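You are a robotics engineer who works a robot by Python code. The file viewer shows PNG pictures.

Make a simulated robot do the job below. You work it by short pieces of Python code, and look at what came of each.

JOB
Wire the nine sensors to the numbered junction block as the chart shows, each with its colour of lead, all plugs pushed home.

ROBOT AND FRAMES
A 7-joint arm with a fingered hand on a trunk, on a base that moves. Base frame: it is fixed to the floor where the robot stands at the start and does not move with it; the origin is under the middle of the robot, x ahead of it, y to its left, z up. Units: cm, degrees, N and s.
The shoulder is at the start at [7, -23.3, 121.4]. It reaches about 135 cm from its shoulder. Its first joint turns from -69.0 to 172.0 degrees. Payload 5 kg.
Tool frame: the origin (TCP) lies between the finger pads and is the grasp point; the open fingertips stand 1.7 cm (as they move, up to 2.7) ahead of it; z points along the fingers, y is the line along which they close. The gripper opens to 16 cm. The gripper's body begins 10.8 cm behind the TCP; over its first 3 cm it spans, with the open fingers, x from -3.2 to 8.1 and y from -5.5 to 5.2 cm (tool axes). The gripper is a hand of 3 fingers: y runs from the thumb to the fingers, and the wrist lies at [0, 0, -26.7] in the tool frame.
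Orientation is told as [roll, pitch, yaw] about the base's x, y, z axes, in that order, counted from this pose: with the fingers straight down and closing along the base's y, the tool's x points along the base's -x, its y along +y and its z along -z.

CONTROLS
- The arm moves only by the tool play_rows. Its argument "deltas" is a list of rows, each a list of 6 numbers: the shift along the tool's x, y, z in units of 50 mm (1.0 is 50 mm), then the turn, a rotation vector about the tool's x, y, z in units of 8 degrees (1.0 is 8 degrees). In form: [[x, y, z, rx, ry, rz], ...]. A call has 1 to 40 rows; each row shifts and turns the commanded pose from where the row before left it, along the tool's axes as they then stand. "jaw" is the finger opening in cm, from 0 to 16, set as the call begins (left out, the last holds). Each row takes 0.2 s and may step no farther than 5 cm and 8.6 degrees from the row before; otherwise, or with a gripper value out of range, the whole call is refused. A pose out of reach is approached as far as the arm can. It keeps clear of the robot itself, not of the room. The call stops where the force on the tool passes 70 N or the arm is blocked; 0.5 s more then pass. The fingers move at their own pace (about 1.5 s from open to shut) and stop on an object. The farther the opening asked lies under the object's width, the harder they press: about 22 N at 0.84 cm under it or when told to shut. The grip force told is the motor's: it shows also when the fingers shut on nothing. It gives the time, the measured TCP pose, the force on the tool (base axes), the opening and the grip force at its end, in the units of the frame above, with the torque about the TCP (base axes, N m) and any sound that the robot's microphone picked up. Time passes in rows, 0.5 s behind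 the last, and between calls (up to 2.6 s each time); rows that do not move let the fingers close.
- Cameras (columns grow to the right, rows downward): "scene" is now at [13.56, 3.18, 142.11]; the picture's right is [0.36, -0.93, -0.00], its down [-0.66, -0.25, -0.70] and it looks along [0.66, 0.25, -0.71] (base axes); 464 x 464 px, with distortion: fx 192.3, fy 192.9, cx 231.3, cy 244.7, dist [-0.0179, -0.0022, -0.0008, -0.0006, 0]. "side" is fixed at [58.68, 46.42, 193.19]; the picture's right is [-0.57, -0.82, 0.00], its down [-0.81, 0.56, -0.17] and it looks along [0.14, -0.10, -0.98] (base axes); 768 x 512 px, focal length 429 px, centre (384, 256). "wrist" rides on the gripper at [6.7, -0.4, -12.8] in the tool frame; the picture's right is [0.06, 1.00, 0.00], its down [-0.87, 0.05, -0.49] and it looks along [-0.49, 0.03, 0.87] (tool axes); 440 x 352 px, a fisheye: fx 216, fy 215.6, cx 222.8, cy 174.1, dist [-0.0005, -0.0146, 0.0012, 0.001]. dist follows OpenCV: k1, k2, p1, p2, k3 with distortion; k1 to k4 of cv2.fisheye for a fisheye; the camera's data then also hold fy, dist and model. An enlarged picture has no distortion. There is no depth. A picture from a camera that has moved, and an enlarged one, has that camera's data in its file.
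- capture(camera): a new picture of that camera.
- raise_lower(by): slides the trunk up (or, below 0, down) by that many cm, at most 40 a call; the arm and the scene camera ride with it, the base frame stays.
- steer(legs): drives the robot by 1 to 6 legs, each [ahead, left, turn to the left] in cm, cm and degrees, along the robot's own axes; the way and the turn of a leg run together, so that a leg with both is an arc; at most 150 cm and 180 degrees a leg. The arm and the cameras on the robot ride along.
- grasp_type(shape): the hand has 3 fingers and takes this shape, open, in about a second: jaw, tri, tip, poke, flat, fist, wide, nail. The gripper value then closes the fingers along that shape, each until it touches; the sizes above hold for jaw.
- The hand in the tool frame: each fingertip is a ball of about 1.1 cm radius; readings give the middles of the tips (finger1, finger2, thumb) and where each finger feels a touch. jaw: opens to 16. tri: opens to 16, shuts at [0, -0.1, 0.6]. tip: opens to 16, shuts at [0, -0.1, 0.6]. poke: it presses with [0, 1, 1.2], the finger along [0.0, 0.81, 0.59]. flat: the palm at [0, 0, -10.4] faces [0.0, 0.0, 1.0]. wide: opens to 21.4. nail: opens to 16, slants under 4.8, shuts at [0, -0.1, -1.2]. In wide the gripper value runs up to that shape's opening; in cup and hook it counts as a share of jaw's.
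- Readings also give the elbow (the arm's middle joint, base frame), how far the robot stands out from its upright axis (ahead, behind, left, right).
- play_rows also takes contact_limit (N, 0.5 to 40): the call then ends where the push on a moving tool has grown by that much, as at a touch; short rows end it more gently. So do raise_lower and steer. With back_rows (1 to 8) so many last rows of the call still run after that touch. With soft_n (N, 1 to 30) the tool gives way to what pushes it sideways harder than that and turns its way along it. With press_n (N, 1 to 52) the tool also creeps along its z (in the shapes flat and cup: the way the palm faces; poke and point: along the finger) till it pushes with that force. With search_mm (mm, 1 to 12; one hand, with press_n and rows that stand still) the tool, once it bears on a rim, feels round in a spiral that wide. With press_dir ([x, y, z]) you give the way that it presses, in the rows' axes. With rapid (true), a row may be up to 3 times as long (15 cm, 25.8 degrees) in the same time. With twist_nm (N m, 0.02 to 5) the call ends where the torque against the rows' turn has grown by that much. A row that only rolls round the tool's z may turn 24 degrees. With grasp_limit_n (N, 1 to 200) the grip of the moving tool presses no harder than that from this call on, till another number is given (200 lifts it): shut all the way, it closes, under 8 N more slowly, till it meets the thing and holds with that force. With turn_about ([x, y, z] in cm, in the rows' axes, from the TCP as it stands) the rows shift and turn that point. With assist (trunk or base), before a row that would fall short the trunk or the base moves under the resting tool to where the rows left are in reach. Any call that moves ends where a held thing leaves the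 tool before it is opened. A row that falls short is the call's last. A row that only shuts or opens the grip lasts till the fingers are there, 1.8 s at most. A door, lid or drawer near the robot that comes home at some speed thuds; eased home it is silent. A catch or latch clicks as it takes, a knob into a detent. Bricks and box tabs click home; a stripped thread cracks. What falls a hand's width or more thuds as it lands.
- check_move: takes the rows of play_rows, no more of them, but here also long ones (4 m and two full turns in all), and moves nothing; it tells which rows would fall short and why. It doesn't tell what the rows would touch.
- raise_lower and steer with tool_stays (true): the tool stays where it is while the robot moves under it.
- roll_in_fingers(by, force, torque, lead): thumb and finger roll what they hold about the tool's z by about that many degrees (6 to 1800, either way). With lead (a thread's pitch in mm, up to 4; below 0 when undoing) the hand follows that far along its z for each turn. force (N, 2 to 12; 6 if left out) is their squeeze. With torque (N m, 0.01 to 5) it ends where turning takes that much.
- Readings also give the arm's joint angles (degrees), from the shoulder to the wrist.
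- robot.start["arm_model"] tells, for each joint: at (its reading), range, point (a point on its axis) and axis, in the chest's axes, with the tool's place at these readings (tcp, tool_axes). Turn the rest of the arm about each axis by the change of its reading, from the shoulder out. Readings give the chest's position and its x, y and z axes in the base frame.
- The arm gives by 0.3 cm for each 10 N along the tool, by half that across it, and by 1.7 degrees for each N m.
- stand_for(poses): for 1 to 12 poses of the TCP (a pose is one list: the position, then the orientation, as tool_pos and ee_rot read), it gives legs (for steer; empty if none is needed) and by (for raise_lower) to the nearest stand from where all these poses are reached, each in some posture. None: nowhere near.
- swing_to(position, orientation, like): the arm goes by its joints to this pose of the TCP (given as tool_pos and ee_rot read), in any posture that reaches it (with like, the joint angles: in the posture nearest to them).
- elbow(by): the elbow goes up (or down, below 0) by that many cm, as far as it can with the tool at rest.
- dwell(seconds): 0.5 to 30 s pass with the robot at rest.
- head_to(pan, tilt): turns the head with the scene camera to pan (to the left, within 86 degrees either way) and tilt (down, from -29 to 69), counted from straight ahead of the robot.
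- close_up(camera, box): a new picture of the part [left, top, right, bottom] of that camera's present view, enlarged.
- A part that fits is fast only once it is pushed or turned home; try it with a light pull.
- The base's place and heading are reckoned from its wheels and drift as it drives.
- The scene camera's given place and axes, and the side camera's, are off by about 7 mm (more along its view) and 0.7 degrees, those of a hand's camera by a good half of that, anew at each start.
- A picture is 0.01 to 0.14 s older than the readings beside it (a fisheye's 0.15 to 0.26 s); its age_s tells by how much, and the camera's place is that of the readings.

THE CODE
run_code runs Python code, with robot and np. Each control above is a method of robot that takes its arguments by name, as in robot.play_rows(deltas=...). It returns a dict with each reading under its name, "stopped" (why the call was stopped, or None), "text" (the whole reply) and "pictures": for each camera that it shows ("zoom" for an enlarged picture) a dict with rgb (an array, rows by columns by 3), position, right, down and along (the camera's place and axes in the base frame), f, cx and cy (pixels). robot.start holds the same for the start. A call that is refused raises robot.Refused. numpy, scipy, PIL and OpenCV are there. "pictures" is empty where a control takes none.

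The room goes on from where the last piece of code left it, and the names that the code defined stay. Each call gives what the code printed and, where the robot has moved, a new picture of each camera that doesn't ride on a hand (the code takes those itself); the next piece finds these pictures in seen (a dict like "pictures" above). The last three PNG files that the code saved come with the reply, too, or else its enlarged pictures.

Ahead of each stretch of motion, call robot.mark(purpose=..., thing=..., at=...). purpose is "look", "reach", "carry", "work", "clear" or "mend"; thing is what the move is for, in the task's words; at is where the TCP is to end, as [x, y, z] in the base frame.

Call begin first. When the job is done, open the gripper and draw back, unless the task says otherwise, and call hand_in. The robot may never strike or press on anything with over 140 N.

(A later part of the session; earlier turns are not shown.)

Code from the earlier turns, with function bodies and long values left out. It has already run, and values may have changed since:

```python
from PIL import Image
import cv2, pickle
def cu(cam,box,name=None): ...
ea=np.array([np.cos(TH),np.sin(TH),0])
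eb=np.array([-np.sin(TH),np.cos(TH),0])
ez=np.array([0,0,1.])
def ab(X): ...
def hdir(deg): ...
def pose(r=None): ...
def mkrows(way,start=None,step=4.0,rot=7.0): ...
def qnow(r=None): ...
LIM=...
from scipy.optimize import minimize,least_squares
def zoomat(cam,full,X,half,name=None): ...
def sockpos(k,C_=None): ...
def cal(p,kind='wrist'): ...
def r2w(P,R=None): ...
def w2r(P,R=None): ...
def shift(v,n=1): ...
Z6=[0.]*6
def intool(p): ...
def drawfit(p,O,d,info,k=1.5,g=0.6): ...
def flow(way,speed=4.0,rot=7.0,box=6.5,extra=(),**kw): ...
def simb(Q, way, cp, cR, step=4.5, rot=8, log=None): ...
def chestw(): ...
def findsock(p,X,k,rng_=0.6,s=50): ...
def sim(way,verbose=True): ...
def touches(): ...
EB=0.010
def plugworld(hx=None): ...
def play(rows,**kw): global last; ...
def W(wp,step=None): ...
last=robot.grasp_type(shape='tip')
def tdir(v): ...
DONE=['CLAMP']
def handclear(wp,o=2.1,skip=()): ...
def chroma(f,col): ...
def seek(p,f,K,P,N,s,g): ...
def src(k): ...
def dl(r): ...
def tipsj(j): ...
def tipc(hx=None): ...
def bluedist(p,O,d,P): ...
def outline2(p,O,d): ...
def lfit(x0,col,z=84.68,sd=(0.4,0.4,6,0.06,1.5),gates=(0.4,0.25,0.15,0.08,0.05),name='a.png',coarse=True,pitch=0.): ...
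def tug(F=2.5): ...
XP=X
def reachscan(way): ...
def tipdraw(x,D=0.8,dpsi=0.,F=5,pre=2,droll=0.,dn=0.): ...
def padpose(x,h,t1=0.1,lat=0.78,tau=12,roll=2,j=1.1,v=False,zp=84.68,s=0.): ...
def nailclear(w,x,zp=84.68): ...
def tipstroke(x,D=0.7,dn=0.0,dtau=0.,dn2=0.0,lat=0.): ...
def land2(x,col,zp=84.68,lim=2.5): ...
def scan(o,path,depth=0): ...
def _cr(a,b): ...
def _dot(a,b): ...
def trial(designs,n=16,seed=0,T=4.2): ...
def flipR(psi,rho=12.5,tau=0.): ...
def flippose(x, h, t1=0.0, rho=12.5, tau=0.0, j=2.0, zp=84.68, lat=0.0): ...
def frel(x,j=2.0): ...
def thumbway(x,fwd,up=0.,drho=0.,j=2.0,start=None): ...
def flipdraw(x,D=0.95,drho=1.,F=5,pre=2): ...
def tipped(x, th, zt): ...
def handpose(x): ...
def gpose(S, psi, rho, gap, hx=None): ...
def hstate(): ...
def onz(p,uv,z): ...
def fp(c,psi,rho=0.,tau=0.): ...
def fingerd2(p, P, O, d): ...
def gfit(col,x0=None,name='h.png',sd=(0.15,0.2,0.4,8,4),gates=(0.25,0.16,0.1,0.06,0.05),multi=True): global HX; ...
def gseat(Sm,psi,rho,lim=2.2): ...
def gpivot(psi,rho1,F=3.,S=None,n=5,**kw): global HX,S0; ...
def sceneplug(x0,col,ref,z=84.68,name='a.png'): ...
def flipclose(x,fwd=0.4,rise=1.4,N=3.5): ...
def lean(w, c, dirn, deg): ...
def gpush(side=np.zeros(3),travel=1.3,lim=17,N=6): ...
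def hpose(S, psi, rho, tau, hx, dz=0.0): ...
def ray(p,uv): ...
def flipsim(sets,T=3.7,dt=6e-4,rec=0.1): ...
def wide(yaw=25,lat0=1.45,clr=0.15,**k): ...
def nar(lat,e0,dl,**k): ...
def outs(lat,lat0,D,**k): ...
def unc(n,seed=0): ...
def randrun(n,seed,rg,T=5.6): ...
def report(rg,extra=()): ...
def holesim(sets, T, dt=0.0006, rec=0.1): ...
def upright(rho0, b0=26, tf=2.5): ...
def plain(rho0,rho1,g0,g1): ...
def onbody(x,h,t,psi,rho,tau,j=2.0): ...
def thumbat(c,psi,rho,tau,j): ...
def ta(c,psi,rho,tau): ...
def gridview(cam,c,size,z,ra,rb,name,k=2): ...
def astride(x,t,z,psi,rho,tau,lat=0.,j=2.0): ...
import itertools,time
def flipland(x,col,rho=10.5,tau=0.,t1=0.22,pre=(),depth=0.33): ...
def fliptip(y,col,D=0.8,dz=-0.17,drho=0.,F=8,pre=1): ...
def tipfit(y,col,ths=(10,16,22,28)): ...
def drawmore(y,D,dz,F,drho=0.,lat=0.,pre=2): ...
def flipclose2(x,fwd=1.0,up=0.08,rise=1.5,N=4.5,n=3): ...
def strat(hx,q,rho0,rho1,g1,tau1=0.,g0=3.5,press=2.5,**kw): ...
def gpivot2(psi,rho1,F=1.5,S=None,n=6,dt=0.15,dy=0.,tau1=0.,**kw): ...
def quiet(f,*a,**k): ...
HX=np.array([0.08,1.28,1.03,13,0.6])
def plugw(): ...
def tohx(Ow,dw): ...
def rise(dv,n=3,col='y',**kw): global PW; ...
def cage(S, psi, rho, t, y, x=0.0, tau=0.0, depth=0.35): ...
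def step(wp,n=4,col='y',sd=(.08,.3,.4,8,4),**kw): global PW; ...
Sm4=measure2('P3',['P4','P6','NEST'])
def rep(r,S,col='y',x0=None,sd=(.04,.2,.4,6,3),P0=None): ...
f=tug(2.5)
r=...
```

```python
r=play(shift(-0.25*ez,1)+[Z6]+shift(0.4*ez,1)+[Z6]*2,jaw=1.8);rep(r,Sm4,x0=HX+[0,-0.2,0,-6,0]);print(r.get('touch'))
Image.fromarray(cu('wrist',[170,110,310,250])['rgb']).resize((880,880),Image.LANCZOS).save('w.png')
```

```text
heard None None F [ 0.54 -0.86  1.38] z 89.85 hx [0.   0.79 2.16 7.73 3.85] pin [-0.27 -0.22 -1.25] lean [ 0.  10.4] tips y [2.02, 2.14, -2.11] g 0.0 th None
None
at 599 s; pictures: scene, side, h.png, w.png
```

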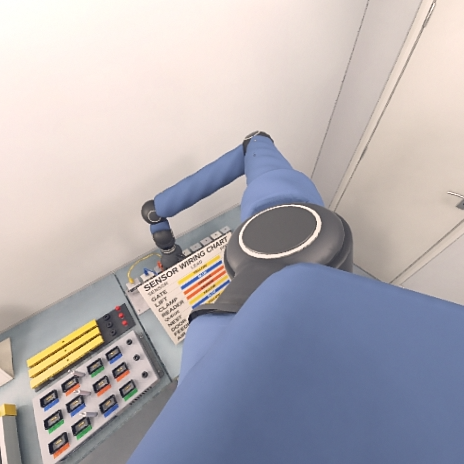

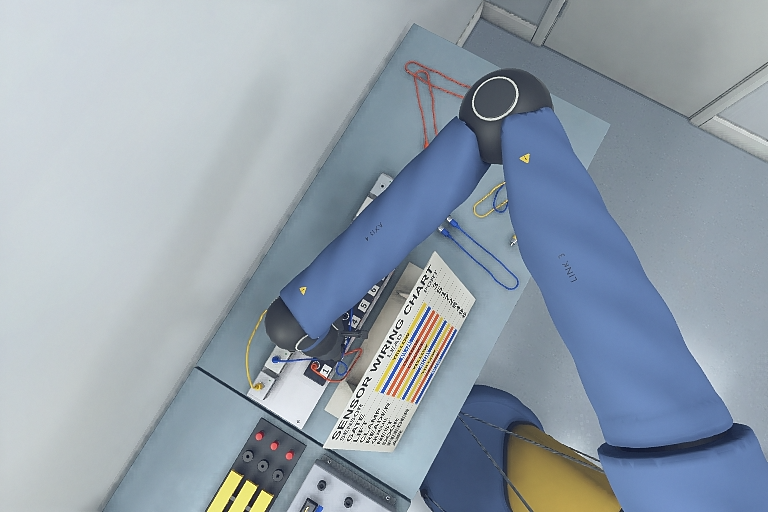

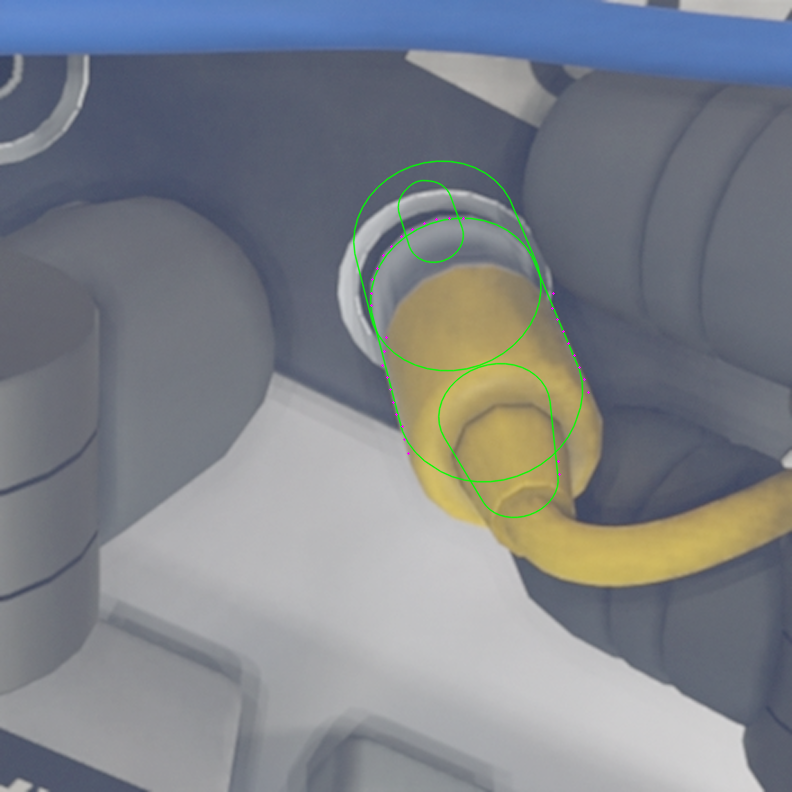

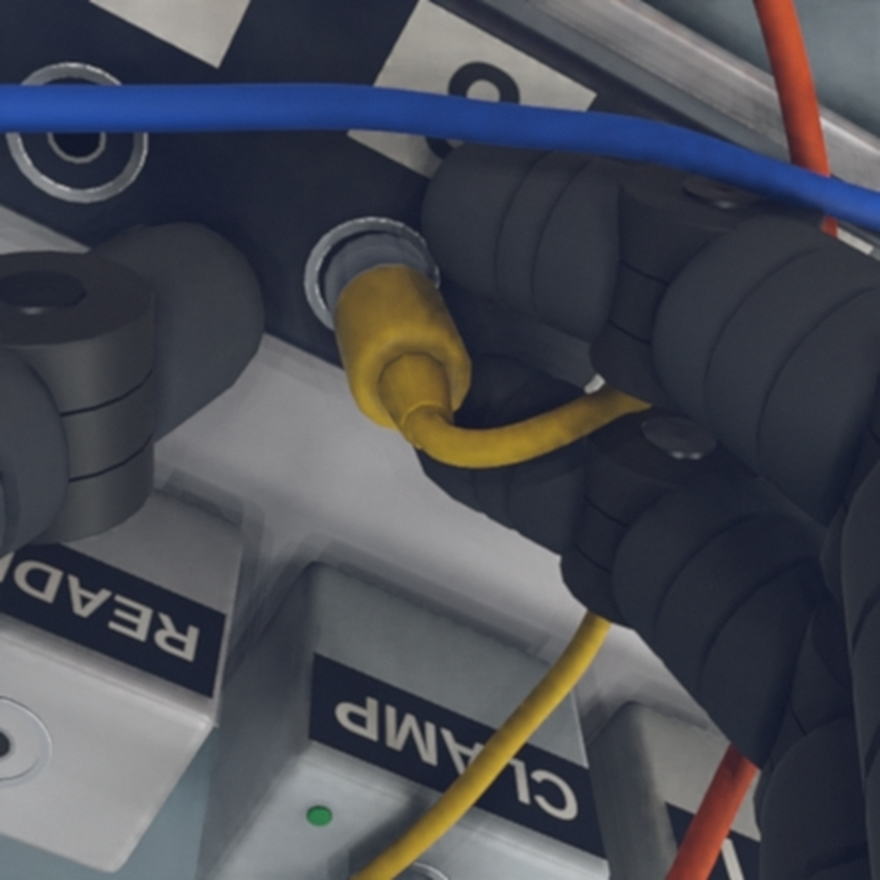

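```python
x=gfit0('y',x0=tohx(Sm4,ez),sd=(.1,.2,.1,4,4));print(hstate(),ab(Sm4))
P,R=r2w(*pose());w1=(P+2.2*ez,R);w2=(P+5.5*ez+0.8*ea-0.6*eb,R);w3=fp((88,20,101),-70,0,0);print(handclear(w1,1.8),'|',handclear(w2,1.8),'|',handclear(w3,1.8));print(sim([w1,w2,w3]))
r=flow([W(w1),W(w2),W(w3)],speed=1.4,rot=4,contact_limit=8)
Image.fromarray(cu('side',[200,260,400,420])['rgb']).save('z.png')
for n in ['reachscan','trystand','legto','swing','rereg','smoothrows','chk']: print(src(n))
```

```text
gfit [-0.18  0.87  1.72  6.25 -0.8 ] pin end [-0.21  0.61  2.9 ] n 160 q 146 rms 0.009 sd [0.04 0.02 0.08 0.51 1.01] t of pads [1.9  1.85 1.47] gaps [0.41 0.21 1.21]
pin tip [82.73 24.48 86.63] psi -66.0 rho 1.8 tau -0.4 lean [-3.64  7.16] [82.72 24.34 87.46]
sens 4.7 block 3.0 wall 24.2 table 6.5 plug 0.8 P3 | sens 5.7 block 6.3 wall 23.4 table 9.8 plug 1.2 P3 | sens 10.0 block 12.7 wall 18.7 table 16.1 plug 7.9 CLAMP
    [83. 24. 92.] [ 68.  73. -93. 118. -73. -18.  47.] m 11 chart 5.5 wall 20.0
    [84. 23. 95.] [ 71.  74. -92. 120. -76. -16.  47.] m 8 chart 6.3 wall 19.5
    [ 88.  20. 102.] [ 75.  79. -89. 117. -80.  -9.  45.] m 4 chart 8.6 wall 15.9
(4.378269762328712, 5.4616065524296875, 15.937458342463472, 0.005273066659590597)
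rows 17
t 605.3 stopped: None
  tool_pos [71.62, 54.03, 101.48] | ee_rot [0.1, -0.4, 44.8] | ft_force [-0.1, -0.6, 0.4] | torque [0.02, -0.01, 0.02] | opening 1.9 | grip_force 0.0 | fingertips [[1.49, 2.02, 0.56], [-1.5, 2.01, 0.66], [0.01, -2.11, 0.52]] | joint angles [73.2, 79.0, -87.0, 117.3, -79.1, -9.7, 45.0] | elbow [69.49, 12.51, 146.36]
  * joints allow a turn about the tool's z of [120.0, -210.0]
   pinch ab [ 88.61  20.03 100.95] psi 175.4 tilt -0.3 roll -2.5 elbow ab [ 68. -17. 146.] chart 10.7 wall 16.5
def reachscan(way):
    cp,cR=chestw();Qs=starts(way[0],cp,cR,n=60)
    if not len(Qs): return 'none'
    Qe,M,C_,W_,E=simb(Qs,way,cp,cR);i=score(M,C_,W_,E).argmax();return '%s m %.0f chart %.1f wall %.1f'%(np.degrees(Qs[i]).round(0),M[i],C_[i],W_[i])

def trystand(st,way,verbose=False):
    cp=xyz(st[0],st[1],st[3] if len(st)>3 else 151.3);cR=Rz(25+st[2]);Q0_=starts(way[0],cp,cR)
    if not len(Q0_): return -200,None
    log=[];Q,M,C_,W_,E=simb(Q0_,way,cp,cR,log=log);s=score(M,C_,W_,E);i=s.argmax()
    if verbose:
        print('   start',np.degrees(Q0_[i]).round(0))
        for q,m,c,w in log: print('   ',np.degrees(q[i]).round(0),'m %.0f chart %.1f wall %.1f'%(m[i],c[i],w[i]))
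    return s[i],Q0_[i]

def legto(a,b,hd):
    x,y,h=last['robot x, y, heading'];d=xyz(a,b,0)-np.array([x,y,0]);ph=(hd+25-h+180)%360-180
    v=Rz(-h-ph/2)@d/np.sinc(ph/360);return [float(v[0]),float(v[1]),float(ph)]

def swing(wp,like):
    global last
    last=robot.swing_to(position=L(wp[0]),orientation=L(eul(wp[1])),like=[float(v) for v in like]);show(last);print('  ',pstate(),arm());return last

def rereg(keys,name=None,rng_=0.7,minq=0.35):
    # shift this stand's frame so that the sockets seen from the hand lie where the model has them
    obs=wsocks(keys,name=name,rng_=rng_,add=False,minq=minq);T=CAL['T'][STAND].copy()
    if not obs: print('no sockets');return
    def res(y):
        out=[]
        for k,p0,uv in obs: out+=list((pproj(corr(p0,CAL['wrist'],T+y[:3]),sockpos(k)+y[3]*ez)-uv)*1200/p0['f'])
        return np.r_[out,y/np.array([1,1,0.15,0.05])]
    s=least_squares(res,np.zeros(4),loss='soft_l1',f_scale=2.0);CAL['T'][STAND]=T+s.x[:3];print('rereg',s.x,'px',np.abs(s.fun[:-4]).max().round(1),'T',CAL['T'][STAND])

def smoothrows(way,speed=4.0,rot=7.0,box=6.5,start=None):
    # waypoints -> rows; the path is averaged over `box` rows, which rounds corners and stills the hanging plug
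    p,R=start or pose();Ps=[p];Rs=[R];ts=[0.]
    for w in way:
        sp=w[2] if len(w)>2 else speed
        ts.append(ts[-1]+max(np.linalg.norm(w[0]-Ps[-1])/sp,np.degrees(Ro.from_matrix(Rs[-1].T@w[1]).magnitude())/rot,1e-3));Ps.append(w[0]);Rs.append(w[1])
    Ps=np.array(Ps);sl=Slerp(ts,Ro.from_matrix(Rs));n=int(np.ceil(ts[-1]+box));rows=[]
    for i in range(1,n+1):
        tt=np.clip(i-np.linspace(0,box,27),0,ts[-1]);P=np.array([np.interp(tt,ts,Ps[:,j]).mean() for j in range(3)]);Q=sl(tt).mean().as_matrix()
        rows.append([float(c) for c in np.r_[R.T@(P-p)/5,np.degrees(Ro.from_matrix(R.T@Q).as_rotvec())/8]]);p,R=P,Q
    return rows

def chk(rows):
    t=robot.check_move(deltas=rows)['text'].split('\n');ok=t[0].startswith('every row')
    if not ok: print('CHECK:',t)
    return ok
at 605 s; pictures: scene, side, h.png, z.png
```

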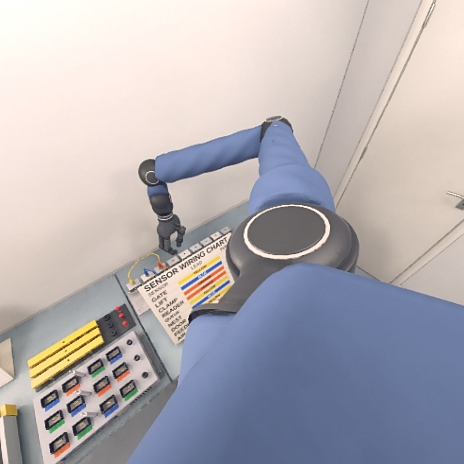

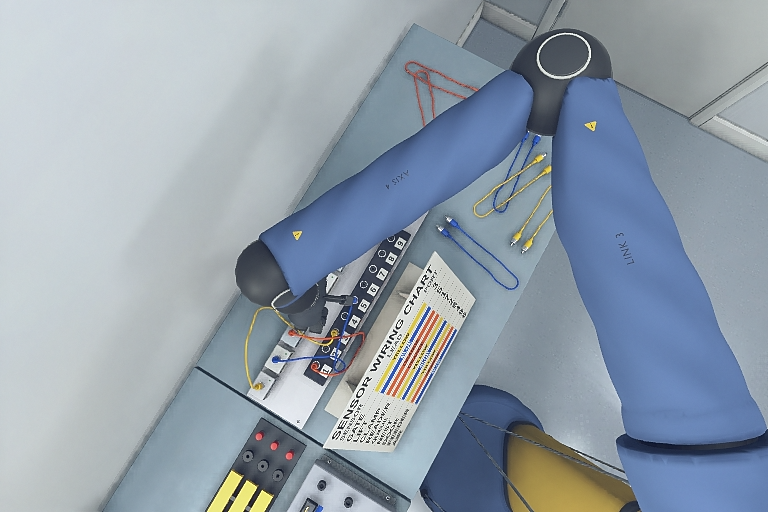

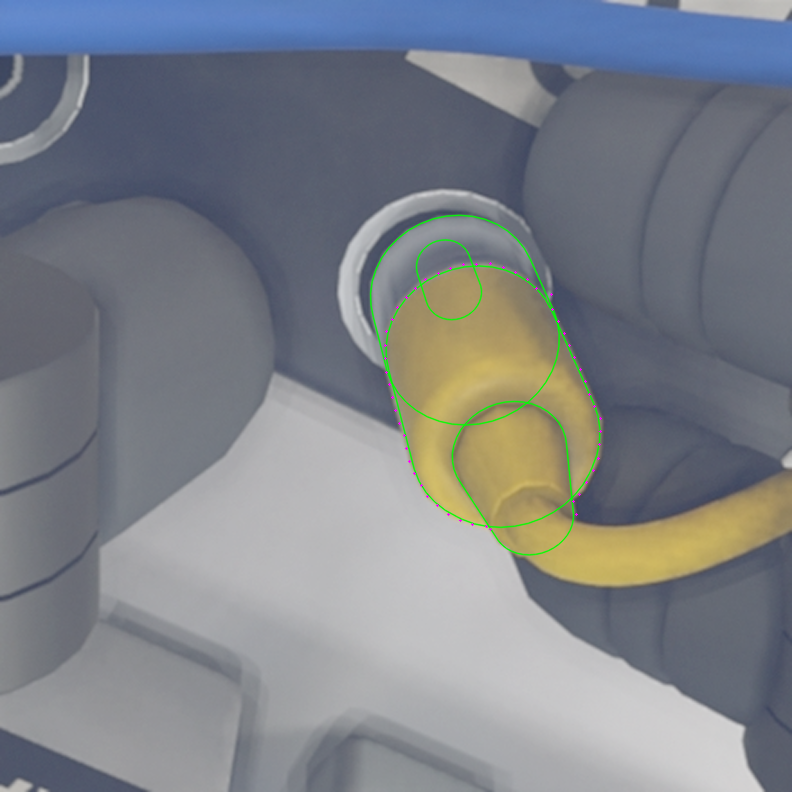

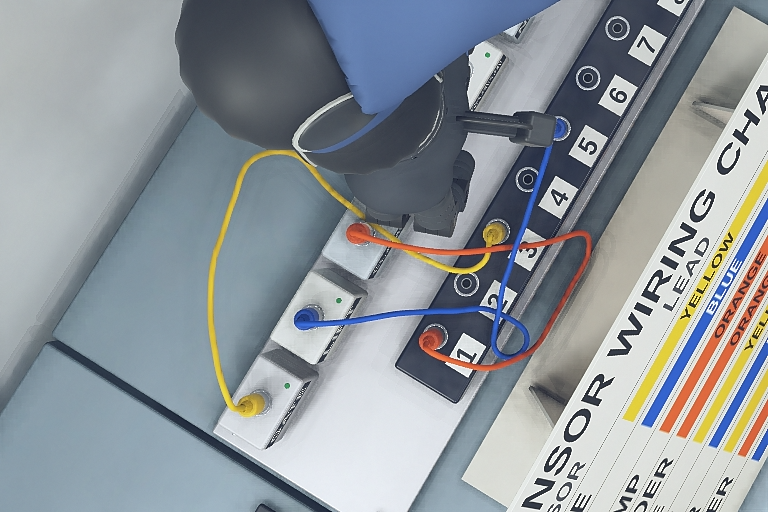

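```python
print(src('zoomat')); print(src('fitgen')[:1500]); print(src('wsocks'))
p=robot.capture(camera='wrist')['pictures']['wrist'];Image.fromarray(p['rgb']).resize((880,704),Image.LANCZOS).save('w.png')
w=cal(p);ims=[]
for k in ['P3','P5','CLAMP','P1']:
    try: ims.append(zoomat('wrist',w,sockpos(k)+1.5*ez,50)['rgb'])
    except Exception as e: print(k,e)
Image.fromarray(np.concatenate(ims,1)).save('z.png')
```

```text
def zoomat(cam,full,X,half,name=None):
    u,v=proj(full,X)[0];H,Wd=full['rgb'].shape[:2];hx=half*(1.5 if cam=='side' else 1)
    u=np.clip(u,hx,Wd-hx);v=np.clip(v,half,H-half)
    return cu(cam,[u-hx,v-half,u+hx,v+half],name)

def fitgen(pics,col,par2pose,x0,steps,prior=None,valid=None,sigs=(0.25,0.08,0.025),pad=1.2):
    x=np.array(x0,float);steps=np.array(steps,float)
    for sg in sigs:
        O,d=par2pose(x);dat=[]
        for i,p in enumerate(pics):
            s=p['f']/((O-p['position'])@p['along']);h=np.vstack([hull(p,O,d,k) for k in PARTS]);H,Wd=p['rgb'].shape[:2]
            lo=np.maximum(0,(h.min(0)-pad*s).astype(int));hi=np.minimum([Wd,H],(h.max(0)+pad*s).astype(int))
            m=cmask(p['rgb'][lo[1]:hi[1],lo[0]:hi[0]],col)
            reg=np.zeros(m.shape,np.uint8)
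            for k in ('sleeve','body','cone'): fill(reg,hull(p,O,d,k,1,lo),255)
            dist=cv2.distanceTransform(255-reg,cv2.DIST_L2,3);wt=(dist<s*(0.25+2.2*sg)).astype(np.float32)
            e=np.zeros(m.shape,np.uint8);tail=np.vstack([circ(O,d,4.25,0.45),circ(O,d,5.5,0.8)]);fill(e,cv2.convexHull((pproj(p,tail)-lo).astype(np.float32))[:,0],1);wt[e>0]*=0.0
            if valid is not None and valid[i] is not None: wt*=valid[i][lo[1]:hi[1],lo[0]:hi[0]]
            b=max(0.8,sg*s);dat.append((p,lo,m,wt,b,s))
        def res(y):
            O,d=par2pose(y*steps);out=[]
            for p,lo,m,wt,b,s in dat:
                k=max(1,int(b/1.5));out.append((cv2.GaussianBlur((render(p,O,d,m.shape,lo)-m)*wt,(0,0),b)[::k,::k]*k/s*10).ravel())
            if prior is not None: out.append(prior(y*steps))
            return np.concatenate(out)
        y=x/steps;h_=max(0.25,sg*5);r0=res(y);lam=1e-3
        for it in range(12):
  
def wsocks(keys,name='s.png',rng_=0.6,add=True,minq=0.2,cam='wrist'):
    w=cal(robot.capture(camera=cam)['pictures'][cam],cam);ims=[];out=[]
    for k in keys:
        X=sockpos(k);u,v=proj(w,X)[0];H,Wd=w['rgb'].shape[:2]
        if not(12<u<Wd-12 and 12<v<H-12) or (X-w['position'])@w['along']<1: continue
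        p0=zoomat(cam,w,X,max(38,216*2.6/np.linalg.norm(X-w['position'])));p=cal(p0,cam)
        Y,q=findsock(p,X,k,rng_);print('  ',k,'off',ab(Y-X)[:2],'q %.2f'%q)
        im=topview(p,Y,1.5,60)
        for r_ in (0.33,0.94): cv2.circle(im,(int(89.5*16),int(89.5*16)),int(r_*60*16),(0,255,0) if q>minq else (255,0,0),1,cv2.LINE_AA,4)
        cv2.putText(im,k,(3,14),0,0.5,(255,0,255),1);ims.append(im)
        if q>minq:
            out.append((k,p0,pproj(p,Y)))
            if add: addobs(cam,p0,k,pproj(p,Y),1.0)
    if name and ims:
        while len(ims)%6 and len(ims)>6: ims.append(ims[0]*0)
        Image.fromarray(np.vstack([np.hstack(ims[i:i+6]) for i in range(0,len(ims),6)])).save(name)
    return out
at 605 s; pictures: w.png, z.png
```

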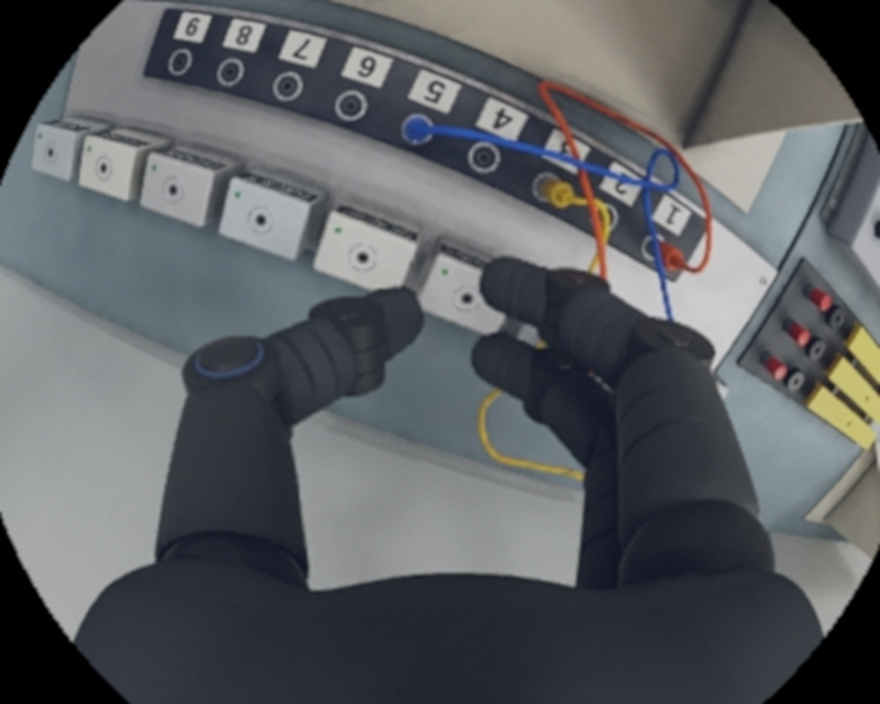

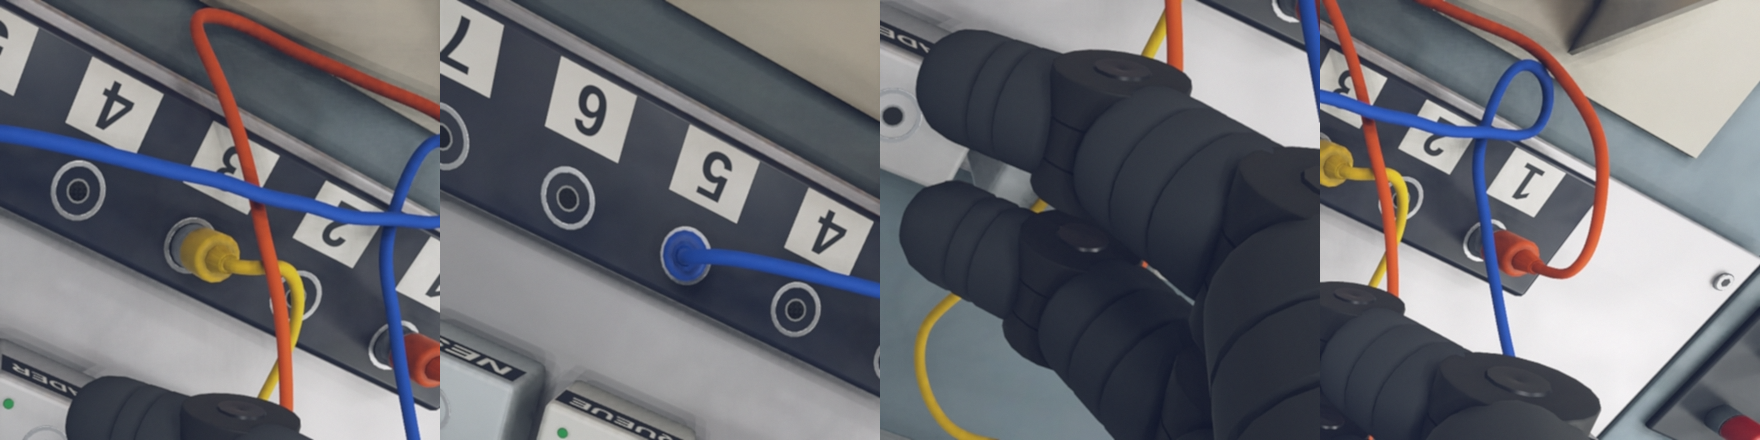

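```python
def standfit(k,col,gates=(0.3,0.2,0.12,0.08,0.05)):
    w=cal(robot.capture(camera='wrist')['pictures']['wrist']);S=sockpos(k);dist=np.linalg.norm(S-w['position'])
    p0=zoomat('wrist',w,S+1.5*ez,max(36,216*3.0/dist));pw=cal(p0);Y,q=findsock(pw,S,k,0.7);p=intool(p0);P_,R_=r2w(*pose());sd=np.array([0.05,0.05,0.3,6,6.]) if q>0.2 else np.array([0.3,0.3,0.1,6,6.]);S=Y if q>0.2 else S
    def tp(y):
        d=ez+np.tan(np.radians(y[3]))*ea+np.tan(np.radians(y[4]))*eb;d/=np.linalg.norm(d);return R_.T@(S+y[0]*ea+y[1]*eb+y[2]*ez-P_),R_.T@d
    f=cv2.GaussianBlur(p['rgb'].astype(np.float32),(0,0),0.7);K=cv2.GaussianBlur(chroma(f,col),(0,0),1.0);out=[]
    for x in ([0,0,0,0,0.],[0,0,0,-4,6.],[0,0,0,4,-4.],[0,0,0,4,4.]):
        x=np.array(x)
        for g in gates:
            O,d=tp(x);P0,N,s=outline2(p,O,d);P,con,outk=seek(p,f,K,P0,N,s,g);use=(con>0.05)&(np.linalg.norm(P-P0,axis=1)<(g+0.02)*s)
            if use.sum()<12: break
            def raw(y): return bluedist(p,*tp(y),P[use])/s-EB-y[5]
            def res(y): e=raw(y)/0.03;return np.r_[e/(1+(e/(g/0.04))**2)**0.3,y[:5]/sd,y[5]/0.008]
            r_=least_squares(res,np.r_[x,0],x_scale=np.r_[sd,0.01]);x=r_.x[:5]
        else: out.append((np.exp(-(raw(r_.x)/0.025)**2).sum(),x,P[use]))
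    qq,x,Pu=max(out,key=lambda t:t[0]);print(k,'ring q %.2f'%q,'face off',x[:3],'lean',x[3:],'q %.0f'%qq);return drawfit(p,*tp(x),dict(P=Pu,eq=np.ones(len(Pu),bool)),g=0.8)
Image.fromarray(np.hstack([standfit(k,c) for k,c in (('P3','y'),('P5','b'),('P1','o'))])).save('z.png')
```

```text
P3 ring q 0.31 face off [-0.04  0.02  0.23] lean [-2.33  2.67] q 136
P5 ring q 0.40 face off [-0.02  0.11 -0.1 ] lean [-1.78  1.03] q 123
P1 ring q 0.38 face off [-0.07 -0.01  0.05] lean [-1.54  1.87] q 116
at 605 s; pictures: z.png
```

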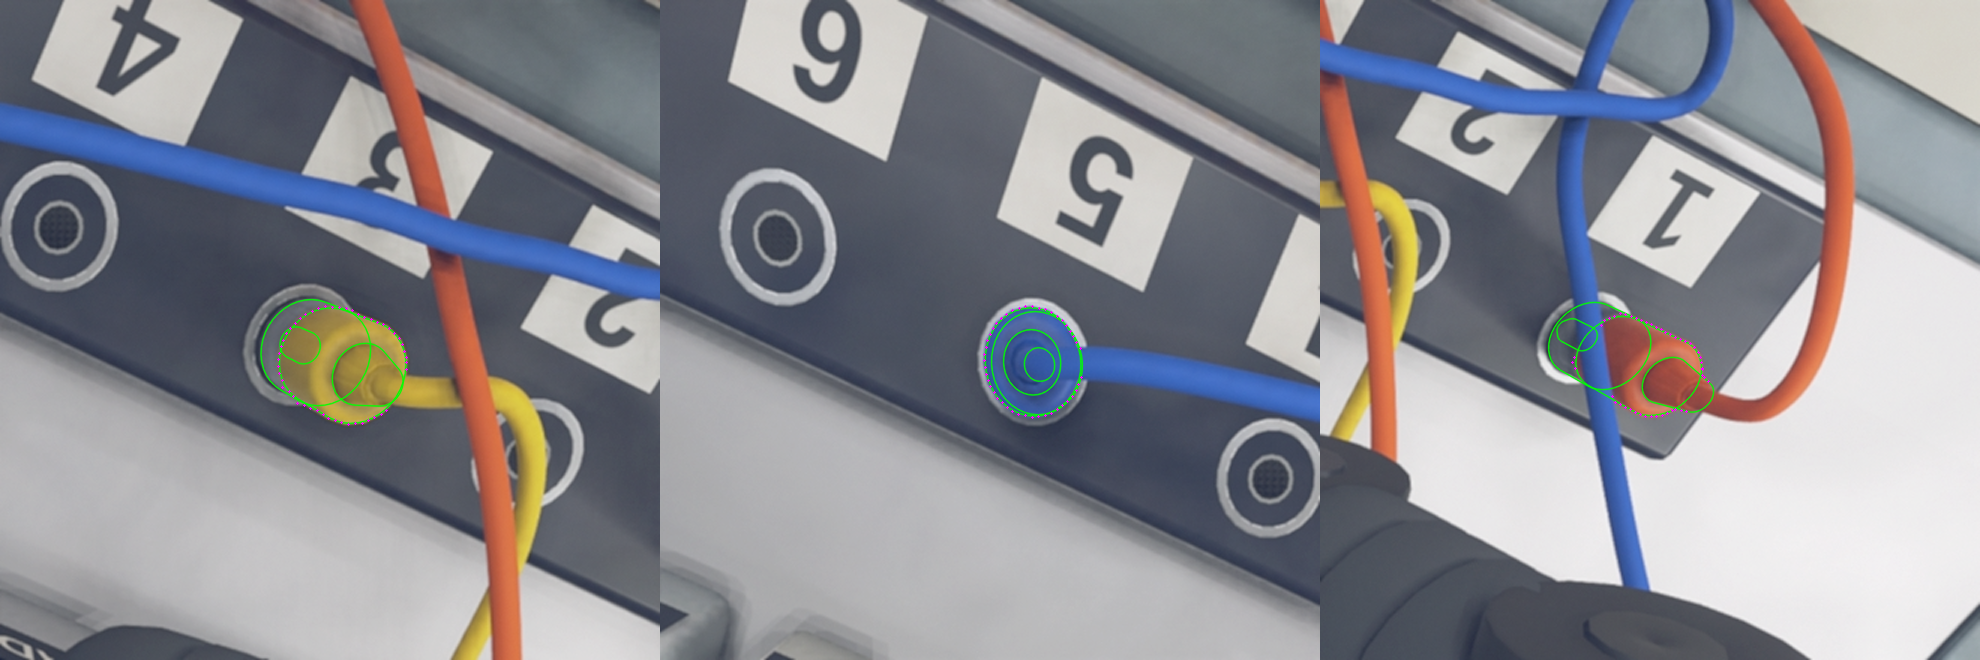

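```python
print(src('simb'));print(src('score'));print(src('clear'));print(np.degrees(LIM).round(0) if np.abs(LIM).max()<10 else LIM);print(ab(chestw()[0]),last['trunk travel left (down, up)'],last['robot x, y, heading'])
for k,v in XP.items():
    x=np.r_[v[:3],84.7];print(k,np.round(v[:3],1),reachscan([flippose(x,8,rho=8),flippose(x,0,rho=10.5)]))
```

```text
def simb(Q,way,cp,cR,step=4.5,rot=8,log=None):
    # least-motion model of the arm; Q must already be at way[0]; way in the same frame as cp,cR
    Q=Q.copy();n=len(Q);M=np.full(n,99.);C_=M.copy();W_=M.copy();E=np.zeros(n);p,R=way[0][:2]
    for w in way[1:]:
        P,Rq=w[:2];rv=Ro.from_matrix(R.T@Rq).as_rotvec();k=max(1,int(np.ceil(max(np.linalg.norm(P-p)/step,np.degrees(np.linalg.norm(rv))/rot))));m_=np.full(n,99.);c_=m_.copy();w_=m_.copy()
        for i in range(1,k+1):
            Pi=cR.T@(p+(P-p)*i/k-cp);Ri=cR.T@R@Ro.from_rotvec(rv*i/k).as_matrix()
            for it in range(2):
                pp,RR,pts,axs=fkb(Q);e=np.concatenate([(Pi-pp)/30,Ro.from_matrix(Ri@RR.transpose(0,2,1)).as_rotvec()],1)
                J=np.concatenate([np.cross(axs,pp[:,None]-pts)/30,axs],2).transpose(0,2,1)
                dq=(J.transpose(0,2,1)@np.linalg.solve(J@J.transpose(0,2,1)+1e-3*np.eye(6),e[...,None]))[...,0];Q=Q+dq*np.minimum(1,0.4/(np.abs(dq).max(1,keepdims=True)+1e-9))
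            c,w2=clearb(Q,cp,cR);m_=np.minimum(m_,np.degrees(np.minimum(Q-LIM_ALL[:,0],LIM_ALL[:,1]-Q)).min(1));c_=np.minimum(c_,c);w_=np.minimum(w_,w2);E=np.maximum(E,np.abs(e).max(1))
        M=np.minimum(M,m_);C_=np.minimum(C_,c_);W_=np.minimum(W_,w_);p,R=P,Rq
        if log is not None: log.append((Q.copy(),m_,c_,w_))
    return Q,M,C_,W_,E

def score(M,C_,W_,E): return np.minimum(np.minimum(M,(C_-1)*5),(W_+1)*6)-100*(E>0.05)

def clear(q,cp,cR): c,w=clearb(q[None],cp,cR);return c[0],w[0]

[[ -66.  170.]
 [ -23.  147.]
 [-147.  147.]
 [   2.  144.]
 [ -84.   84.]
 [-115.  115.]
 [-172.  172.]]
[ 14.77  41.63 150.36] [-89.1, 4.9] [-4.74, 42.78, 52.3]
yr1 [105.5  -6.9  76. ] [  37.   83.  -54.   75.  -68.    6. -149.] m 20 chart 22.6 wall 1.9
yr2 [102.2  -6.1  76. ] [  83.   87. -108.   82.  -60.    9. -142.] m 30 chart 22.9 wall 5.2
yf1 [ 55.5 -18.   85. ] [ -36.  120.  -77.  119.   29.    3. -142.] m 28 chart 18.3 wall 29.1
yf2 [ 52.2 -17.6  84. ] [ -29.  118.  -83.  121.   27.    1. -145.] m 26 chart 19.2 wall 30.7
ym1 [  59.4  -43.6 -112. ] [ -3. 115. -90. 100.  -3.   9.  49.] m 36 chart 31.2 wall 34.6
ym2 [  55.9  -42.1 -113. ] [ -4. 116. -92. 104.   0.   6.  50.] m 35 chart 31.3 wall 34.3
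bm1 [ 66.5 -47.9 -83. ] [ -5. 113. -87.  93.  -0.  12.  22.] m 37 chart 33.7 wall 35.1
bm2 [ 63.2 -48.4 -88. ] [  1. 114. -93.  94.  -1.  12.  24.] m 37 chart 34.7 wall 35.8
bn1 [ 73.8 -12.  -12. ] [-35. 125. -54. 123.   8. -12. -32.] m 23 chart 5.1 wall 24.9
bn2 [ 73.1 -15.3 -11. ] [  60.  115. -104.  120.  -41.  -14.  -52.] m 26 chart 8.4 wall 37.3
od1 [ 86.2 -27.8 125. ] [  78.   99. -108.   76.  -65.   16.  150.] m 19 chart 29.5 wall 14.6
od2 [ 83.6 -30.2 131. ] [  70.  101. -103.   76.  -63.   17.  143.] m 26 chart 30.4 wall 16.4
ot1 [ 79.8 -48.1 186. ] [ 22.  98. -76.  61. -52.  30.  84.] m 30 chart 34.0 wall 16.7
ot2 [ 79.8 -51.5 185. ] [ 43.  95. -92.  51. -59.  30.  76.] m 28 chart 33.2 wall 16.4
at 605 s; pictures: none, as the robot has not moved
```

```python
x=np.r_[XP['yf1'][:3],84.7]
toyf=[fp((88,8,104),-50,0,0),fp((80,-14,108),-5,0,0),fp((64,-20,100),55,5,0),flippose(x,5,rho=9),flippose(x,0,rho=10.5)]
print(sim(toyf))
for psi_,rho_,tau_ in ((95,0,-20),(110,0,-27),(100,-15,-20),(100,15,-20),(60,15,-20)):
    way=toyf+[fp((57,-22,105),88,5,0),fp((60,-24,129),90,rho_/2,tau_/2),fp((82,-24,129),psi_,rho_,tau_),fp((100,-20,128),psi_,rho_,tau_),fp((100,-12,126),psi_,rho_,tau_),fp((98,3,112),110,-5,-12),fp((92,14,97),115,-12,0),fp((91,15,92),115,-12,0)]
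    print(psi_,rho_,tau_,np.round(sim(way,False),2))
sim(way)
```

```text
[ 88.   8. 105.] [ 74.  90. -86. 115. -79.  -6.  12.] m 5 chart 11.2 wall 16.3
    [ 80. -14. 109.] [ 73. 111. -87. 113. -76.   0. -55.] m 5 chart 9.5 wall 17.9
    [ 64. -20. 101.] [  69.  127. -104.  119.  -53.   -1. -128.] m 11 chart 12.2 wall 27.5
    [ 55. -20.  92.] [  69.  127. -120.  116.  -40.    1. -165.] m 7 chart 17.3 wall 45.0
    [ 55. -20.  87.] [  73.  123. -128.  112.  -35.    1. -166.] m 6 chart 18.3 wall 46.7
(4.888801158404262, 9.509325169681567, 16.29844882838006, 0.0037621965299585725)
95 0 -20 [-12.57   9.51  10.62   0.01]
110 0 -27 [-9.28  9.51 11.2   0.01]
100 -15 -20 [-14.01   9.51  10.99   0.01]
100 15 -20 [-11.26   9.51   9.9    0.01]
60 15 -20 [-9.07  9.51 11.2   0.01]
    [ 88.   8. 105.] [ 74.  90. -86. 115. -79.  -6.  12.] m 5 chart 11.2 wall 16.3
    [ 80. -14. 109.] [ 73. 111. -87. 113. -76.   0. -55.] m 5 chart 9.5 wall 17.9
    [ 64. -20. 101.] [  69.  127. -104.  119.  -53.   -1. -128.] m 11 chart 12.2 wall 27.5
    [ 55. -20.  92.] [  69.  127. -120.  116.  -40.    1. -165.] m 7 chart 17.3 wall 45.0
    [ 55. -20.  87.] [  73.  123. -128.  112.  -35.    1. -166.] m 6 chart 18.3 wall 46.7
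    [ 57. -22. 106.] [  61.  134. -100.  123.  -52.    5. -163.] m 6 chart 19.0 wall 46.1
    [ 60. -24. 130.] [  57.  150.  -76.  123.  -58.   26. -167.] m -3 chart 24.2 wall 43.5
    [ 82. -24. 130.] [  61.  133.  -70.  115.  -54.   12. -132.] m 1 chart 33.4 wall 29.5
    [100. -20. 129.] [  51.  114.  -57.  100.  -60.    8. -130.] m 18 chart 33.3 wall 11.5
    [100. -12. 127.] [  51.  111.  -55.  107.  -61.    3. -122.] m 23 chart 32.0 wall 11.5
    [ 98.   3. 113.] [  42.   94.  -48.  111.  -76.  -10. -154.] m 8 chart 21.6 wall 11.2
    [92. 14. 98.] [  41.   73.  -52.  110.  -93.  -25. -143.] m -9 chart 13.4 wall 12.1
    [91. 15. 93.] [  38.   71.  -54.  109.  -89.  -29. -143.] m -7 chart 12.0 wall 13.3
at 605 s; pictures: none, as the robot has not moved
```

```python
def optpath(pts,free,n=260,seed=0,q0=None,w0=None,pen=0.03):
    # pts: list of [a,b,z,psi,rho,tau]; free: same shape, allowed +- change
    rng=np.random.default_rng(seed);pts=np.array(pts,float);free=np.array(free,float);cp,cR=chestw();Q0_=(qnow() if q0 is None else q0)[None];w0=w0 or r2w(*pose())
    def ev(p):
        log=[];Q,M,C_,W_,E=simb(Q0_,[w0]+[fp(r[:3],*r[3:]) for r in p],cp,cR,step=9,rot=16,log=log);m=np.array([min(l[1][0],(l[2][0]-2)*3,(l[3][0]-1)*4) for l in log])
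        return -4*np.log(np.exp(-m/4).sum())-100*(E[0]>0.08)-pen*np.abs((p-pts)[:,3:]).mean()
    best=pts.copy();sb=ev(best)
    for i in range(n):
        p=np.clip(best+free*rng.normal(size=free.shape)*0.45*(rng.random(free.shape)<0.25),pts-free,pts+free);s=ev(p)
        if s>sb: best,sb=p,s
    print('score %.1f'%sb);return best
t_=time.time()
pts=[[87,6,103,-50,0,0],[79,-14,106,-5,0,0],[64,-21,99,55,5,0],[55.3,-20.2,91,85,9,0],[55.3,-20.2,86.1,85,10.5,0],[58,-22,104,85,5,0],[66,-24,128,85,0,-10],[84,-24,129,90,0,-20],[100,-20,128,90,0,-20],[100,-12,126,90,0,-20],[98,3,112,95,0,-12],[92,14,97,100,-8,0],[91.2,15.3,93,100,-8,0]]
free=[[2,2,0,30,20,20],[2,2,0,30,20,20],[2,2,0,25,15,15],[0]*6,[0]*6,[1,1,0,15,15,15],[3,1,0,30,25,25],[2,1,0,35,25,25],[0,1,0,35,25,25],[0,0,0,35,25,25],[0,0,0,25,15,15],[0,0,0,0,4,6],[0]*6]
B1=optpath(pts,free);print(time.time()-t_);print(B1.round(0));sim([fp(r[:3],*r[3:]) for r in B1])
```

```text
score 0.6
22.25736689567566
[[ 88.   7. 103. -56.  -6.  20.]
 [ 80. -12. 106.  17.   6.  -6.]
 [ 66. -21.  99.  67.  -7.   8.]
 [ 55. -20.  91.  85.   9.   0.]
 [ 55. -20.  86.  85.  10.   0.]
 [ 58. -21. 104.  87. -10.  15.]
 [ 65. -23. 128.  76.  10.   8.]
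 [ 84. -25. 129.  80.  21. -30.]
 [100. -20. 128.  82.  -2. -43.]
 [100. -12. 126.  69.  25. -45.]
 [ 98.   3. 112.  74.  15. -22.]
 [ 92.  14.  97. 100.  -4.  -6.]
 [ 91.  15.  93. 100.  -8.   0.]]
    [ 88.   6. 104.] [ 69. 103. -91. 119. -48.  -3.   5.] m 12 chart 8.5 wall 18.5
    [ 80. -12. 107.] [ 62. 112. -84. 120. -63.  -9. -72.] m 20 chart 7.4 wall 21.7
    [ 66. -20. 100.] [  53.  114.  -92.  115.  -62.    0. -131.] m 22 chart 9.3 wall 29.3
    [ 55. -20.  92.] [  57.  123. -118.  117.  -29.    3. -161.] m 11 chart 15.1 wall 37.3
    [ 55. -20.  87.] [  60.  118. -125.  113.  -24.    3. -162.] m 10 chart 18.2 wall 44.9
    [ 58. -21. 105.] [  46.  120.  -88.  123.  -66.   -2. -147.] m 13 chart 17.0 wall 37.5
    [ 65. -23. 129.] [  51.  135.  -68.  112.  -75.   33. -154.] m 9 chart 18.9 wall 37.6
    [ 84. -25. 130.] [  73.  133.  -78.  109.  -49.   21. -161.] m 11 chart 34.2 wall 29.1
    [100. -20. 128.] [  68.  118.  -73.  114.  -48.  -18. -149.] m 15 chart 31.9 wall 14.8
    [100. -12. 126.] [  75.  121.  -85.  116.  -31.   -6. -148.] m 24 chart 27.5 wall 15.2
    [ 98.   3. 113.] [  68.  102.  -79.  116.  -54.  -11. -127.] m 26 chart 19.2 wall 13.5
    [92. 14. 98.] [  63.   81.  -82.  113.  -74.  -18. -132.] m 10 chart 13.1 wall 13.9
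    [91. 16. 94.] [  63.   74.  -83.  108.  -80.  -18. -130.] m 4 chart 13.5 wall 12.5
at 605 s; pictures: none, as the robot has not moved
```

```python
sd_=robot.capture(camera='side')['pictures']['side'];x=np.r_[XP['yf1'][:3],84.7]
way=[fp((87,8,103),-50,0,8),fp((79,-13,105),10,3,5),fp((64,-21,98),65,6,2),flippose(x,4.5,rho=10),flippose(x,1.0,rho=11)]
print(sim(way))
robot.mark(purpose='reach',thing='yellow lead plug (for QUEUE)',at=list(w2r(*way[-1])[0]))
r=flow([W(w) for w in way[:-1]]+[W(way[-1],1.2)],speed=4.0,rot=8,jaw=2.0)
x=lfit(x,'y',z=84.72,sd=(.5,.5,6,.25,.3));frel(x)
```

```text
[ 87.   8. 104.] [ 72.  95. -88. 119. -67.  -8.  10.] m 8 chart 9.4 wall 17.8
    [ 79. -13. 106.] [ 67. 113. -89. 113. -64.   4. -72.] m 18 chart 7.0 wall 21.4
    [ 64. -21.  99.] [  61.  123. -104.  116.  -46.    4. -137.] m 23 chart 11.3 wall 29.7
    [ 55. -20.  91.] [  62.  124. -120.  116.  -32.    3. -163.] m 9 chart 18.0 wall 44.9
    [ 55. -20.  88.] [  64.  121. -125.  113.  -28.    4. -164.] m 8 chart 18.6 wall 45.6
(8.470945643128083, 6.989890061962759, 17.81792619344283, 0.007122890788967774)
rows 30
t 612.4 stopped: None
  tool_pos [59.07, 4.02, 87.81] | ee_rot [-10.8, -0.1, -160.5] | ft_force [0.1, -0.1, 0.1] | torque [-0.01, 0.0, 0.0] | opening 2.06 | grip_force 0.1 | fingertips [[1.46, 2.12, 0.58], [-1.48, 2.1, 0.51], [-0.01, -2.2, 0.43]] | joint angles [59.3, 119.5, -123.0, 113.5, -25.4, 3.8, -161.6] | elbow [44.38, -14.15, 161.62]
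  * joints allow a turn about the tool's z of [350.0, -10.0]
   pinch ab [ 54.75 -19.95  87.31] psi -30.5 tilt -4.8 roll -12.5 elbow ab [ 34. -31. 162.] chart 18.7 wall 45.3
lfit [ 55.35 -17.85  84.4   84.61   0.21] n 198 q 181 rms 0.009
   t/lat/up  thumb [0.09 0.33 3.09] f1 [4.23 1.85 2.26] f2 [ 4.27 -1.15  2.24]  yaw err 0.2
at 612 s; pictures: scene, side, a.png
```

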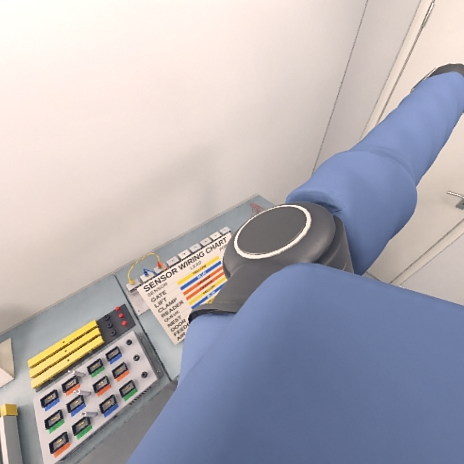

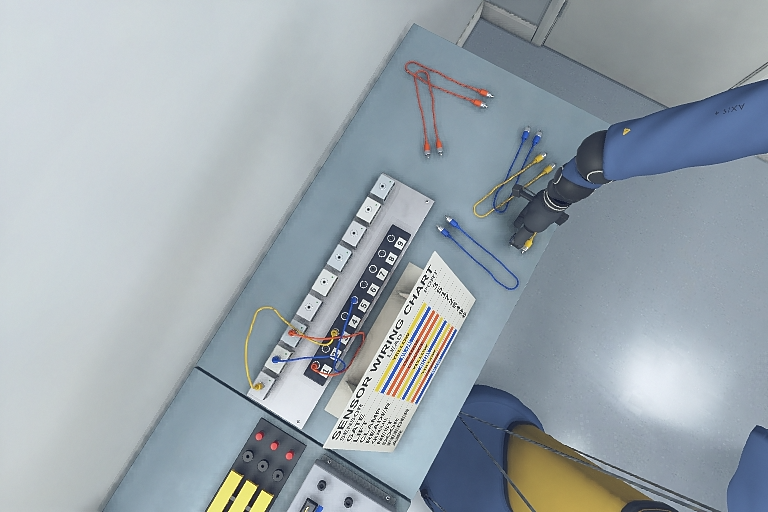

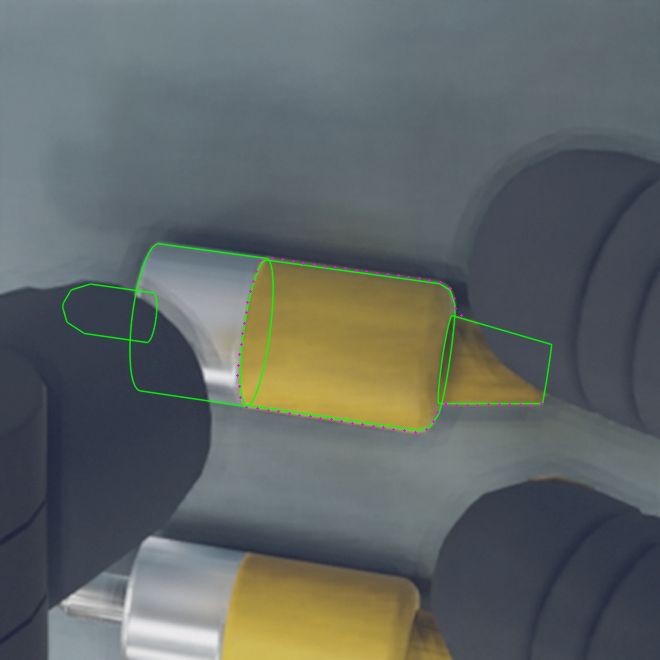

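```python
def flipland(x,col,rho=10.8,tau=0.,t1=0.15,pre=(),depth=0.3):
    kw=dict(rho=rho,tau=tau,zp=x[3],t1=t1)
    r=play(mkrows(list(pre)+[W(flippose(x,0.22,**kw),0.4),W(flippose(x,-depth,**kw),0.18)],rot=3)+[Z6,Z6]);F=r['mean force'][2];print('landed',r['stopped'],'F',ab(np.array(r['mean force'])));touches()
    P,R=r2w(*pose());z=(P+R@tipsj(2.0)[2])[2]-1.83+0.017*F if F>1.5 else x[3]-0.1
    y=lfit(x,col,z=z,sd=(0.3,0.3,5,0.05,1.0),coarse=False);o=frel(y);return y,o,F
def fliptip(y,col,D=0.92,dz=-0.15,drho=0.,F=7,lat=0.):
    n=5;pre=max(0,F-last['mean force'][2])/22;l=lat*hdir(y[2]-90);w1=thumbway(y,0.4*D,0.1*dz,0.4*drho);w2=thumbway(y,D,dz,drho)
    rows=shift(-pre*ez,1)+mkrows([W((w1[0]+l,w1[1]),D/n*1.1),W((w2[0]+l,w2[1]),D/n*1.1)],rot=3)
    r=play(rows,press_n=F,press_dir=tdir(-ez));f=np.array(r['ft_force']);print('draw',r['stopped'],'F fwd %.1f lat %.1f up %.1f'%(f@hdir(y[2]),f@hdir(y[2]-90),f[2]));touches()
    z,o=tipfit(y,col,(12,20,27,33));good=o[:2,2].mean()<-0.55 and abs(o[:2,1].mean())<0.4 and o[2,0]>-0.15 and abs(o[2,1])<0.35;print('good',good);return z,good
y,o,F=flipland(x,'y')
if abs(o[2,1])<0.25 and -0.02<o[2,0]<0.4 and F>1.5 and last['touch'][0] is None and last['touch'][1] is None:
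    z,good=fliptip(y,'y',lat=-o[2,1])
```

```text
landed None F [0.19 0.31 7.82]
   touch [None, None, array([ 55.29, -18.06,  85.55])] tips [array([ 56.27, -22.29,  85.52]), array([ 53.34, -22.  ,  85.6 ]), array([ 55.18, -18.03,  86.51])]
lfit [ 55.26 -17.82  83.93  84.7    1.23] n 176 q 161 rms 0.008
   t/lat/up  thumb [ 0.11 -0.03  1.7 ] f1 [4.25 1.51 0.92] f2 [ 4.31 -1.49  0.9 ]  yaw err 0.6
draw None F fwd 0.7 lat -0.6 up 3.8
   touch [None, None, array([ 55.4 , -17.44,  85.58])] tips [array([ 56.46, -21.46,  85.55]), array([ 53.54, -21.18,  85.62]), array([ 55.4 , -17.03,  86.48])]
lfit [ 55.34 -17.7   86.03  84.63 -26.15] n 196 q 172 rms 0.010
   t/lat/up  thumb [0.27 0.02 1.86] f1 [ 3.65  1.42 -0.75] f2 [ 3.59 -1.58 -0.75]  yaw err -1.4
good True
at 617 s; pictures: scene, side, a.png
```

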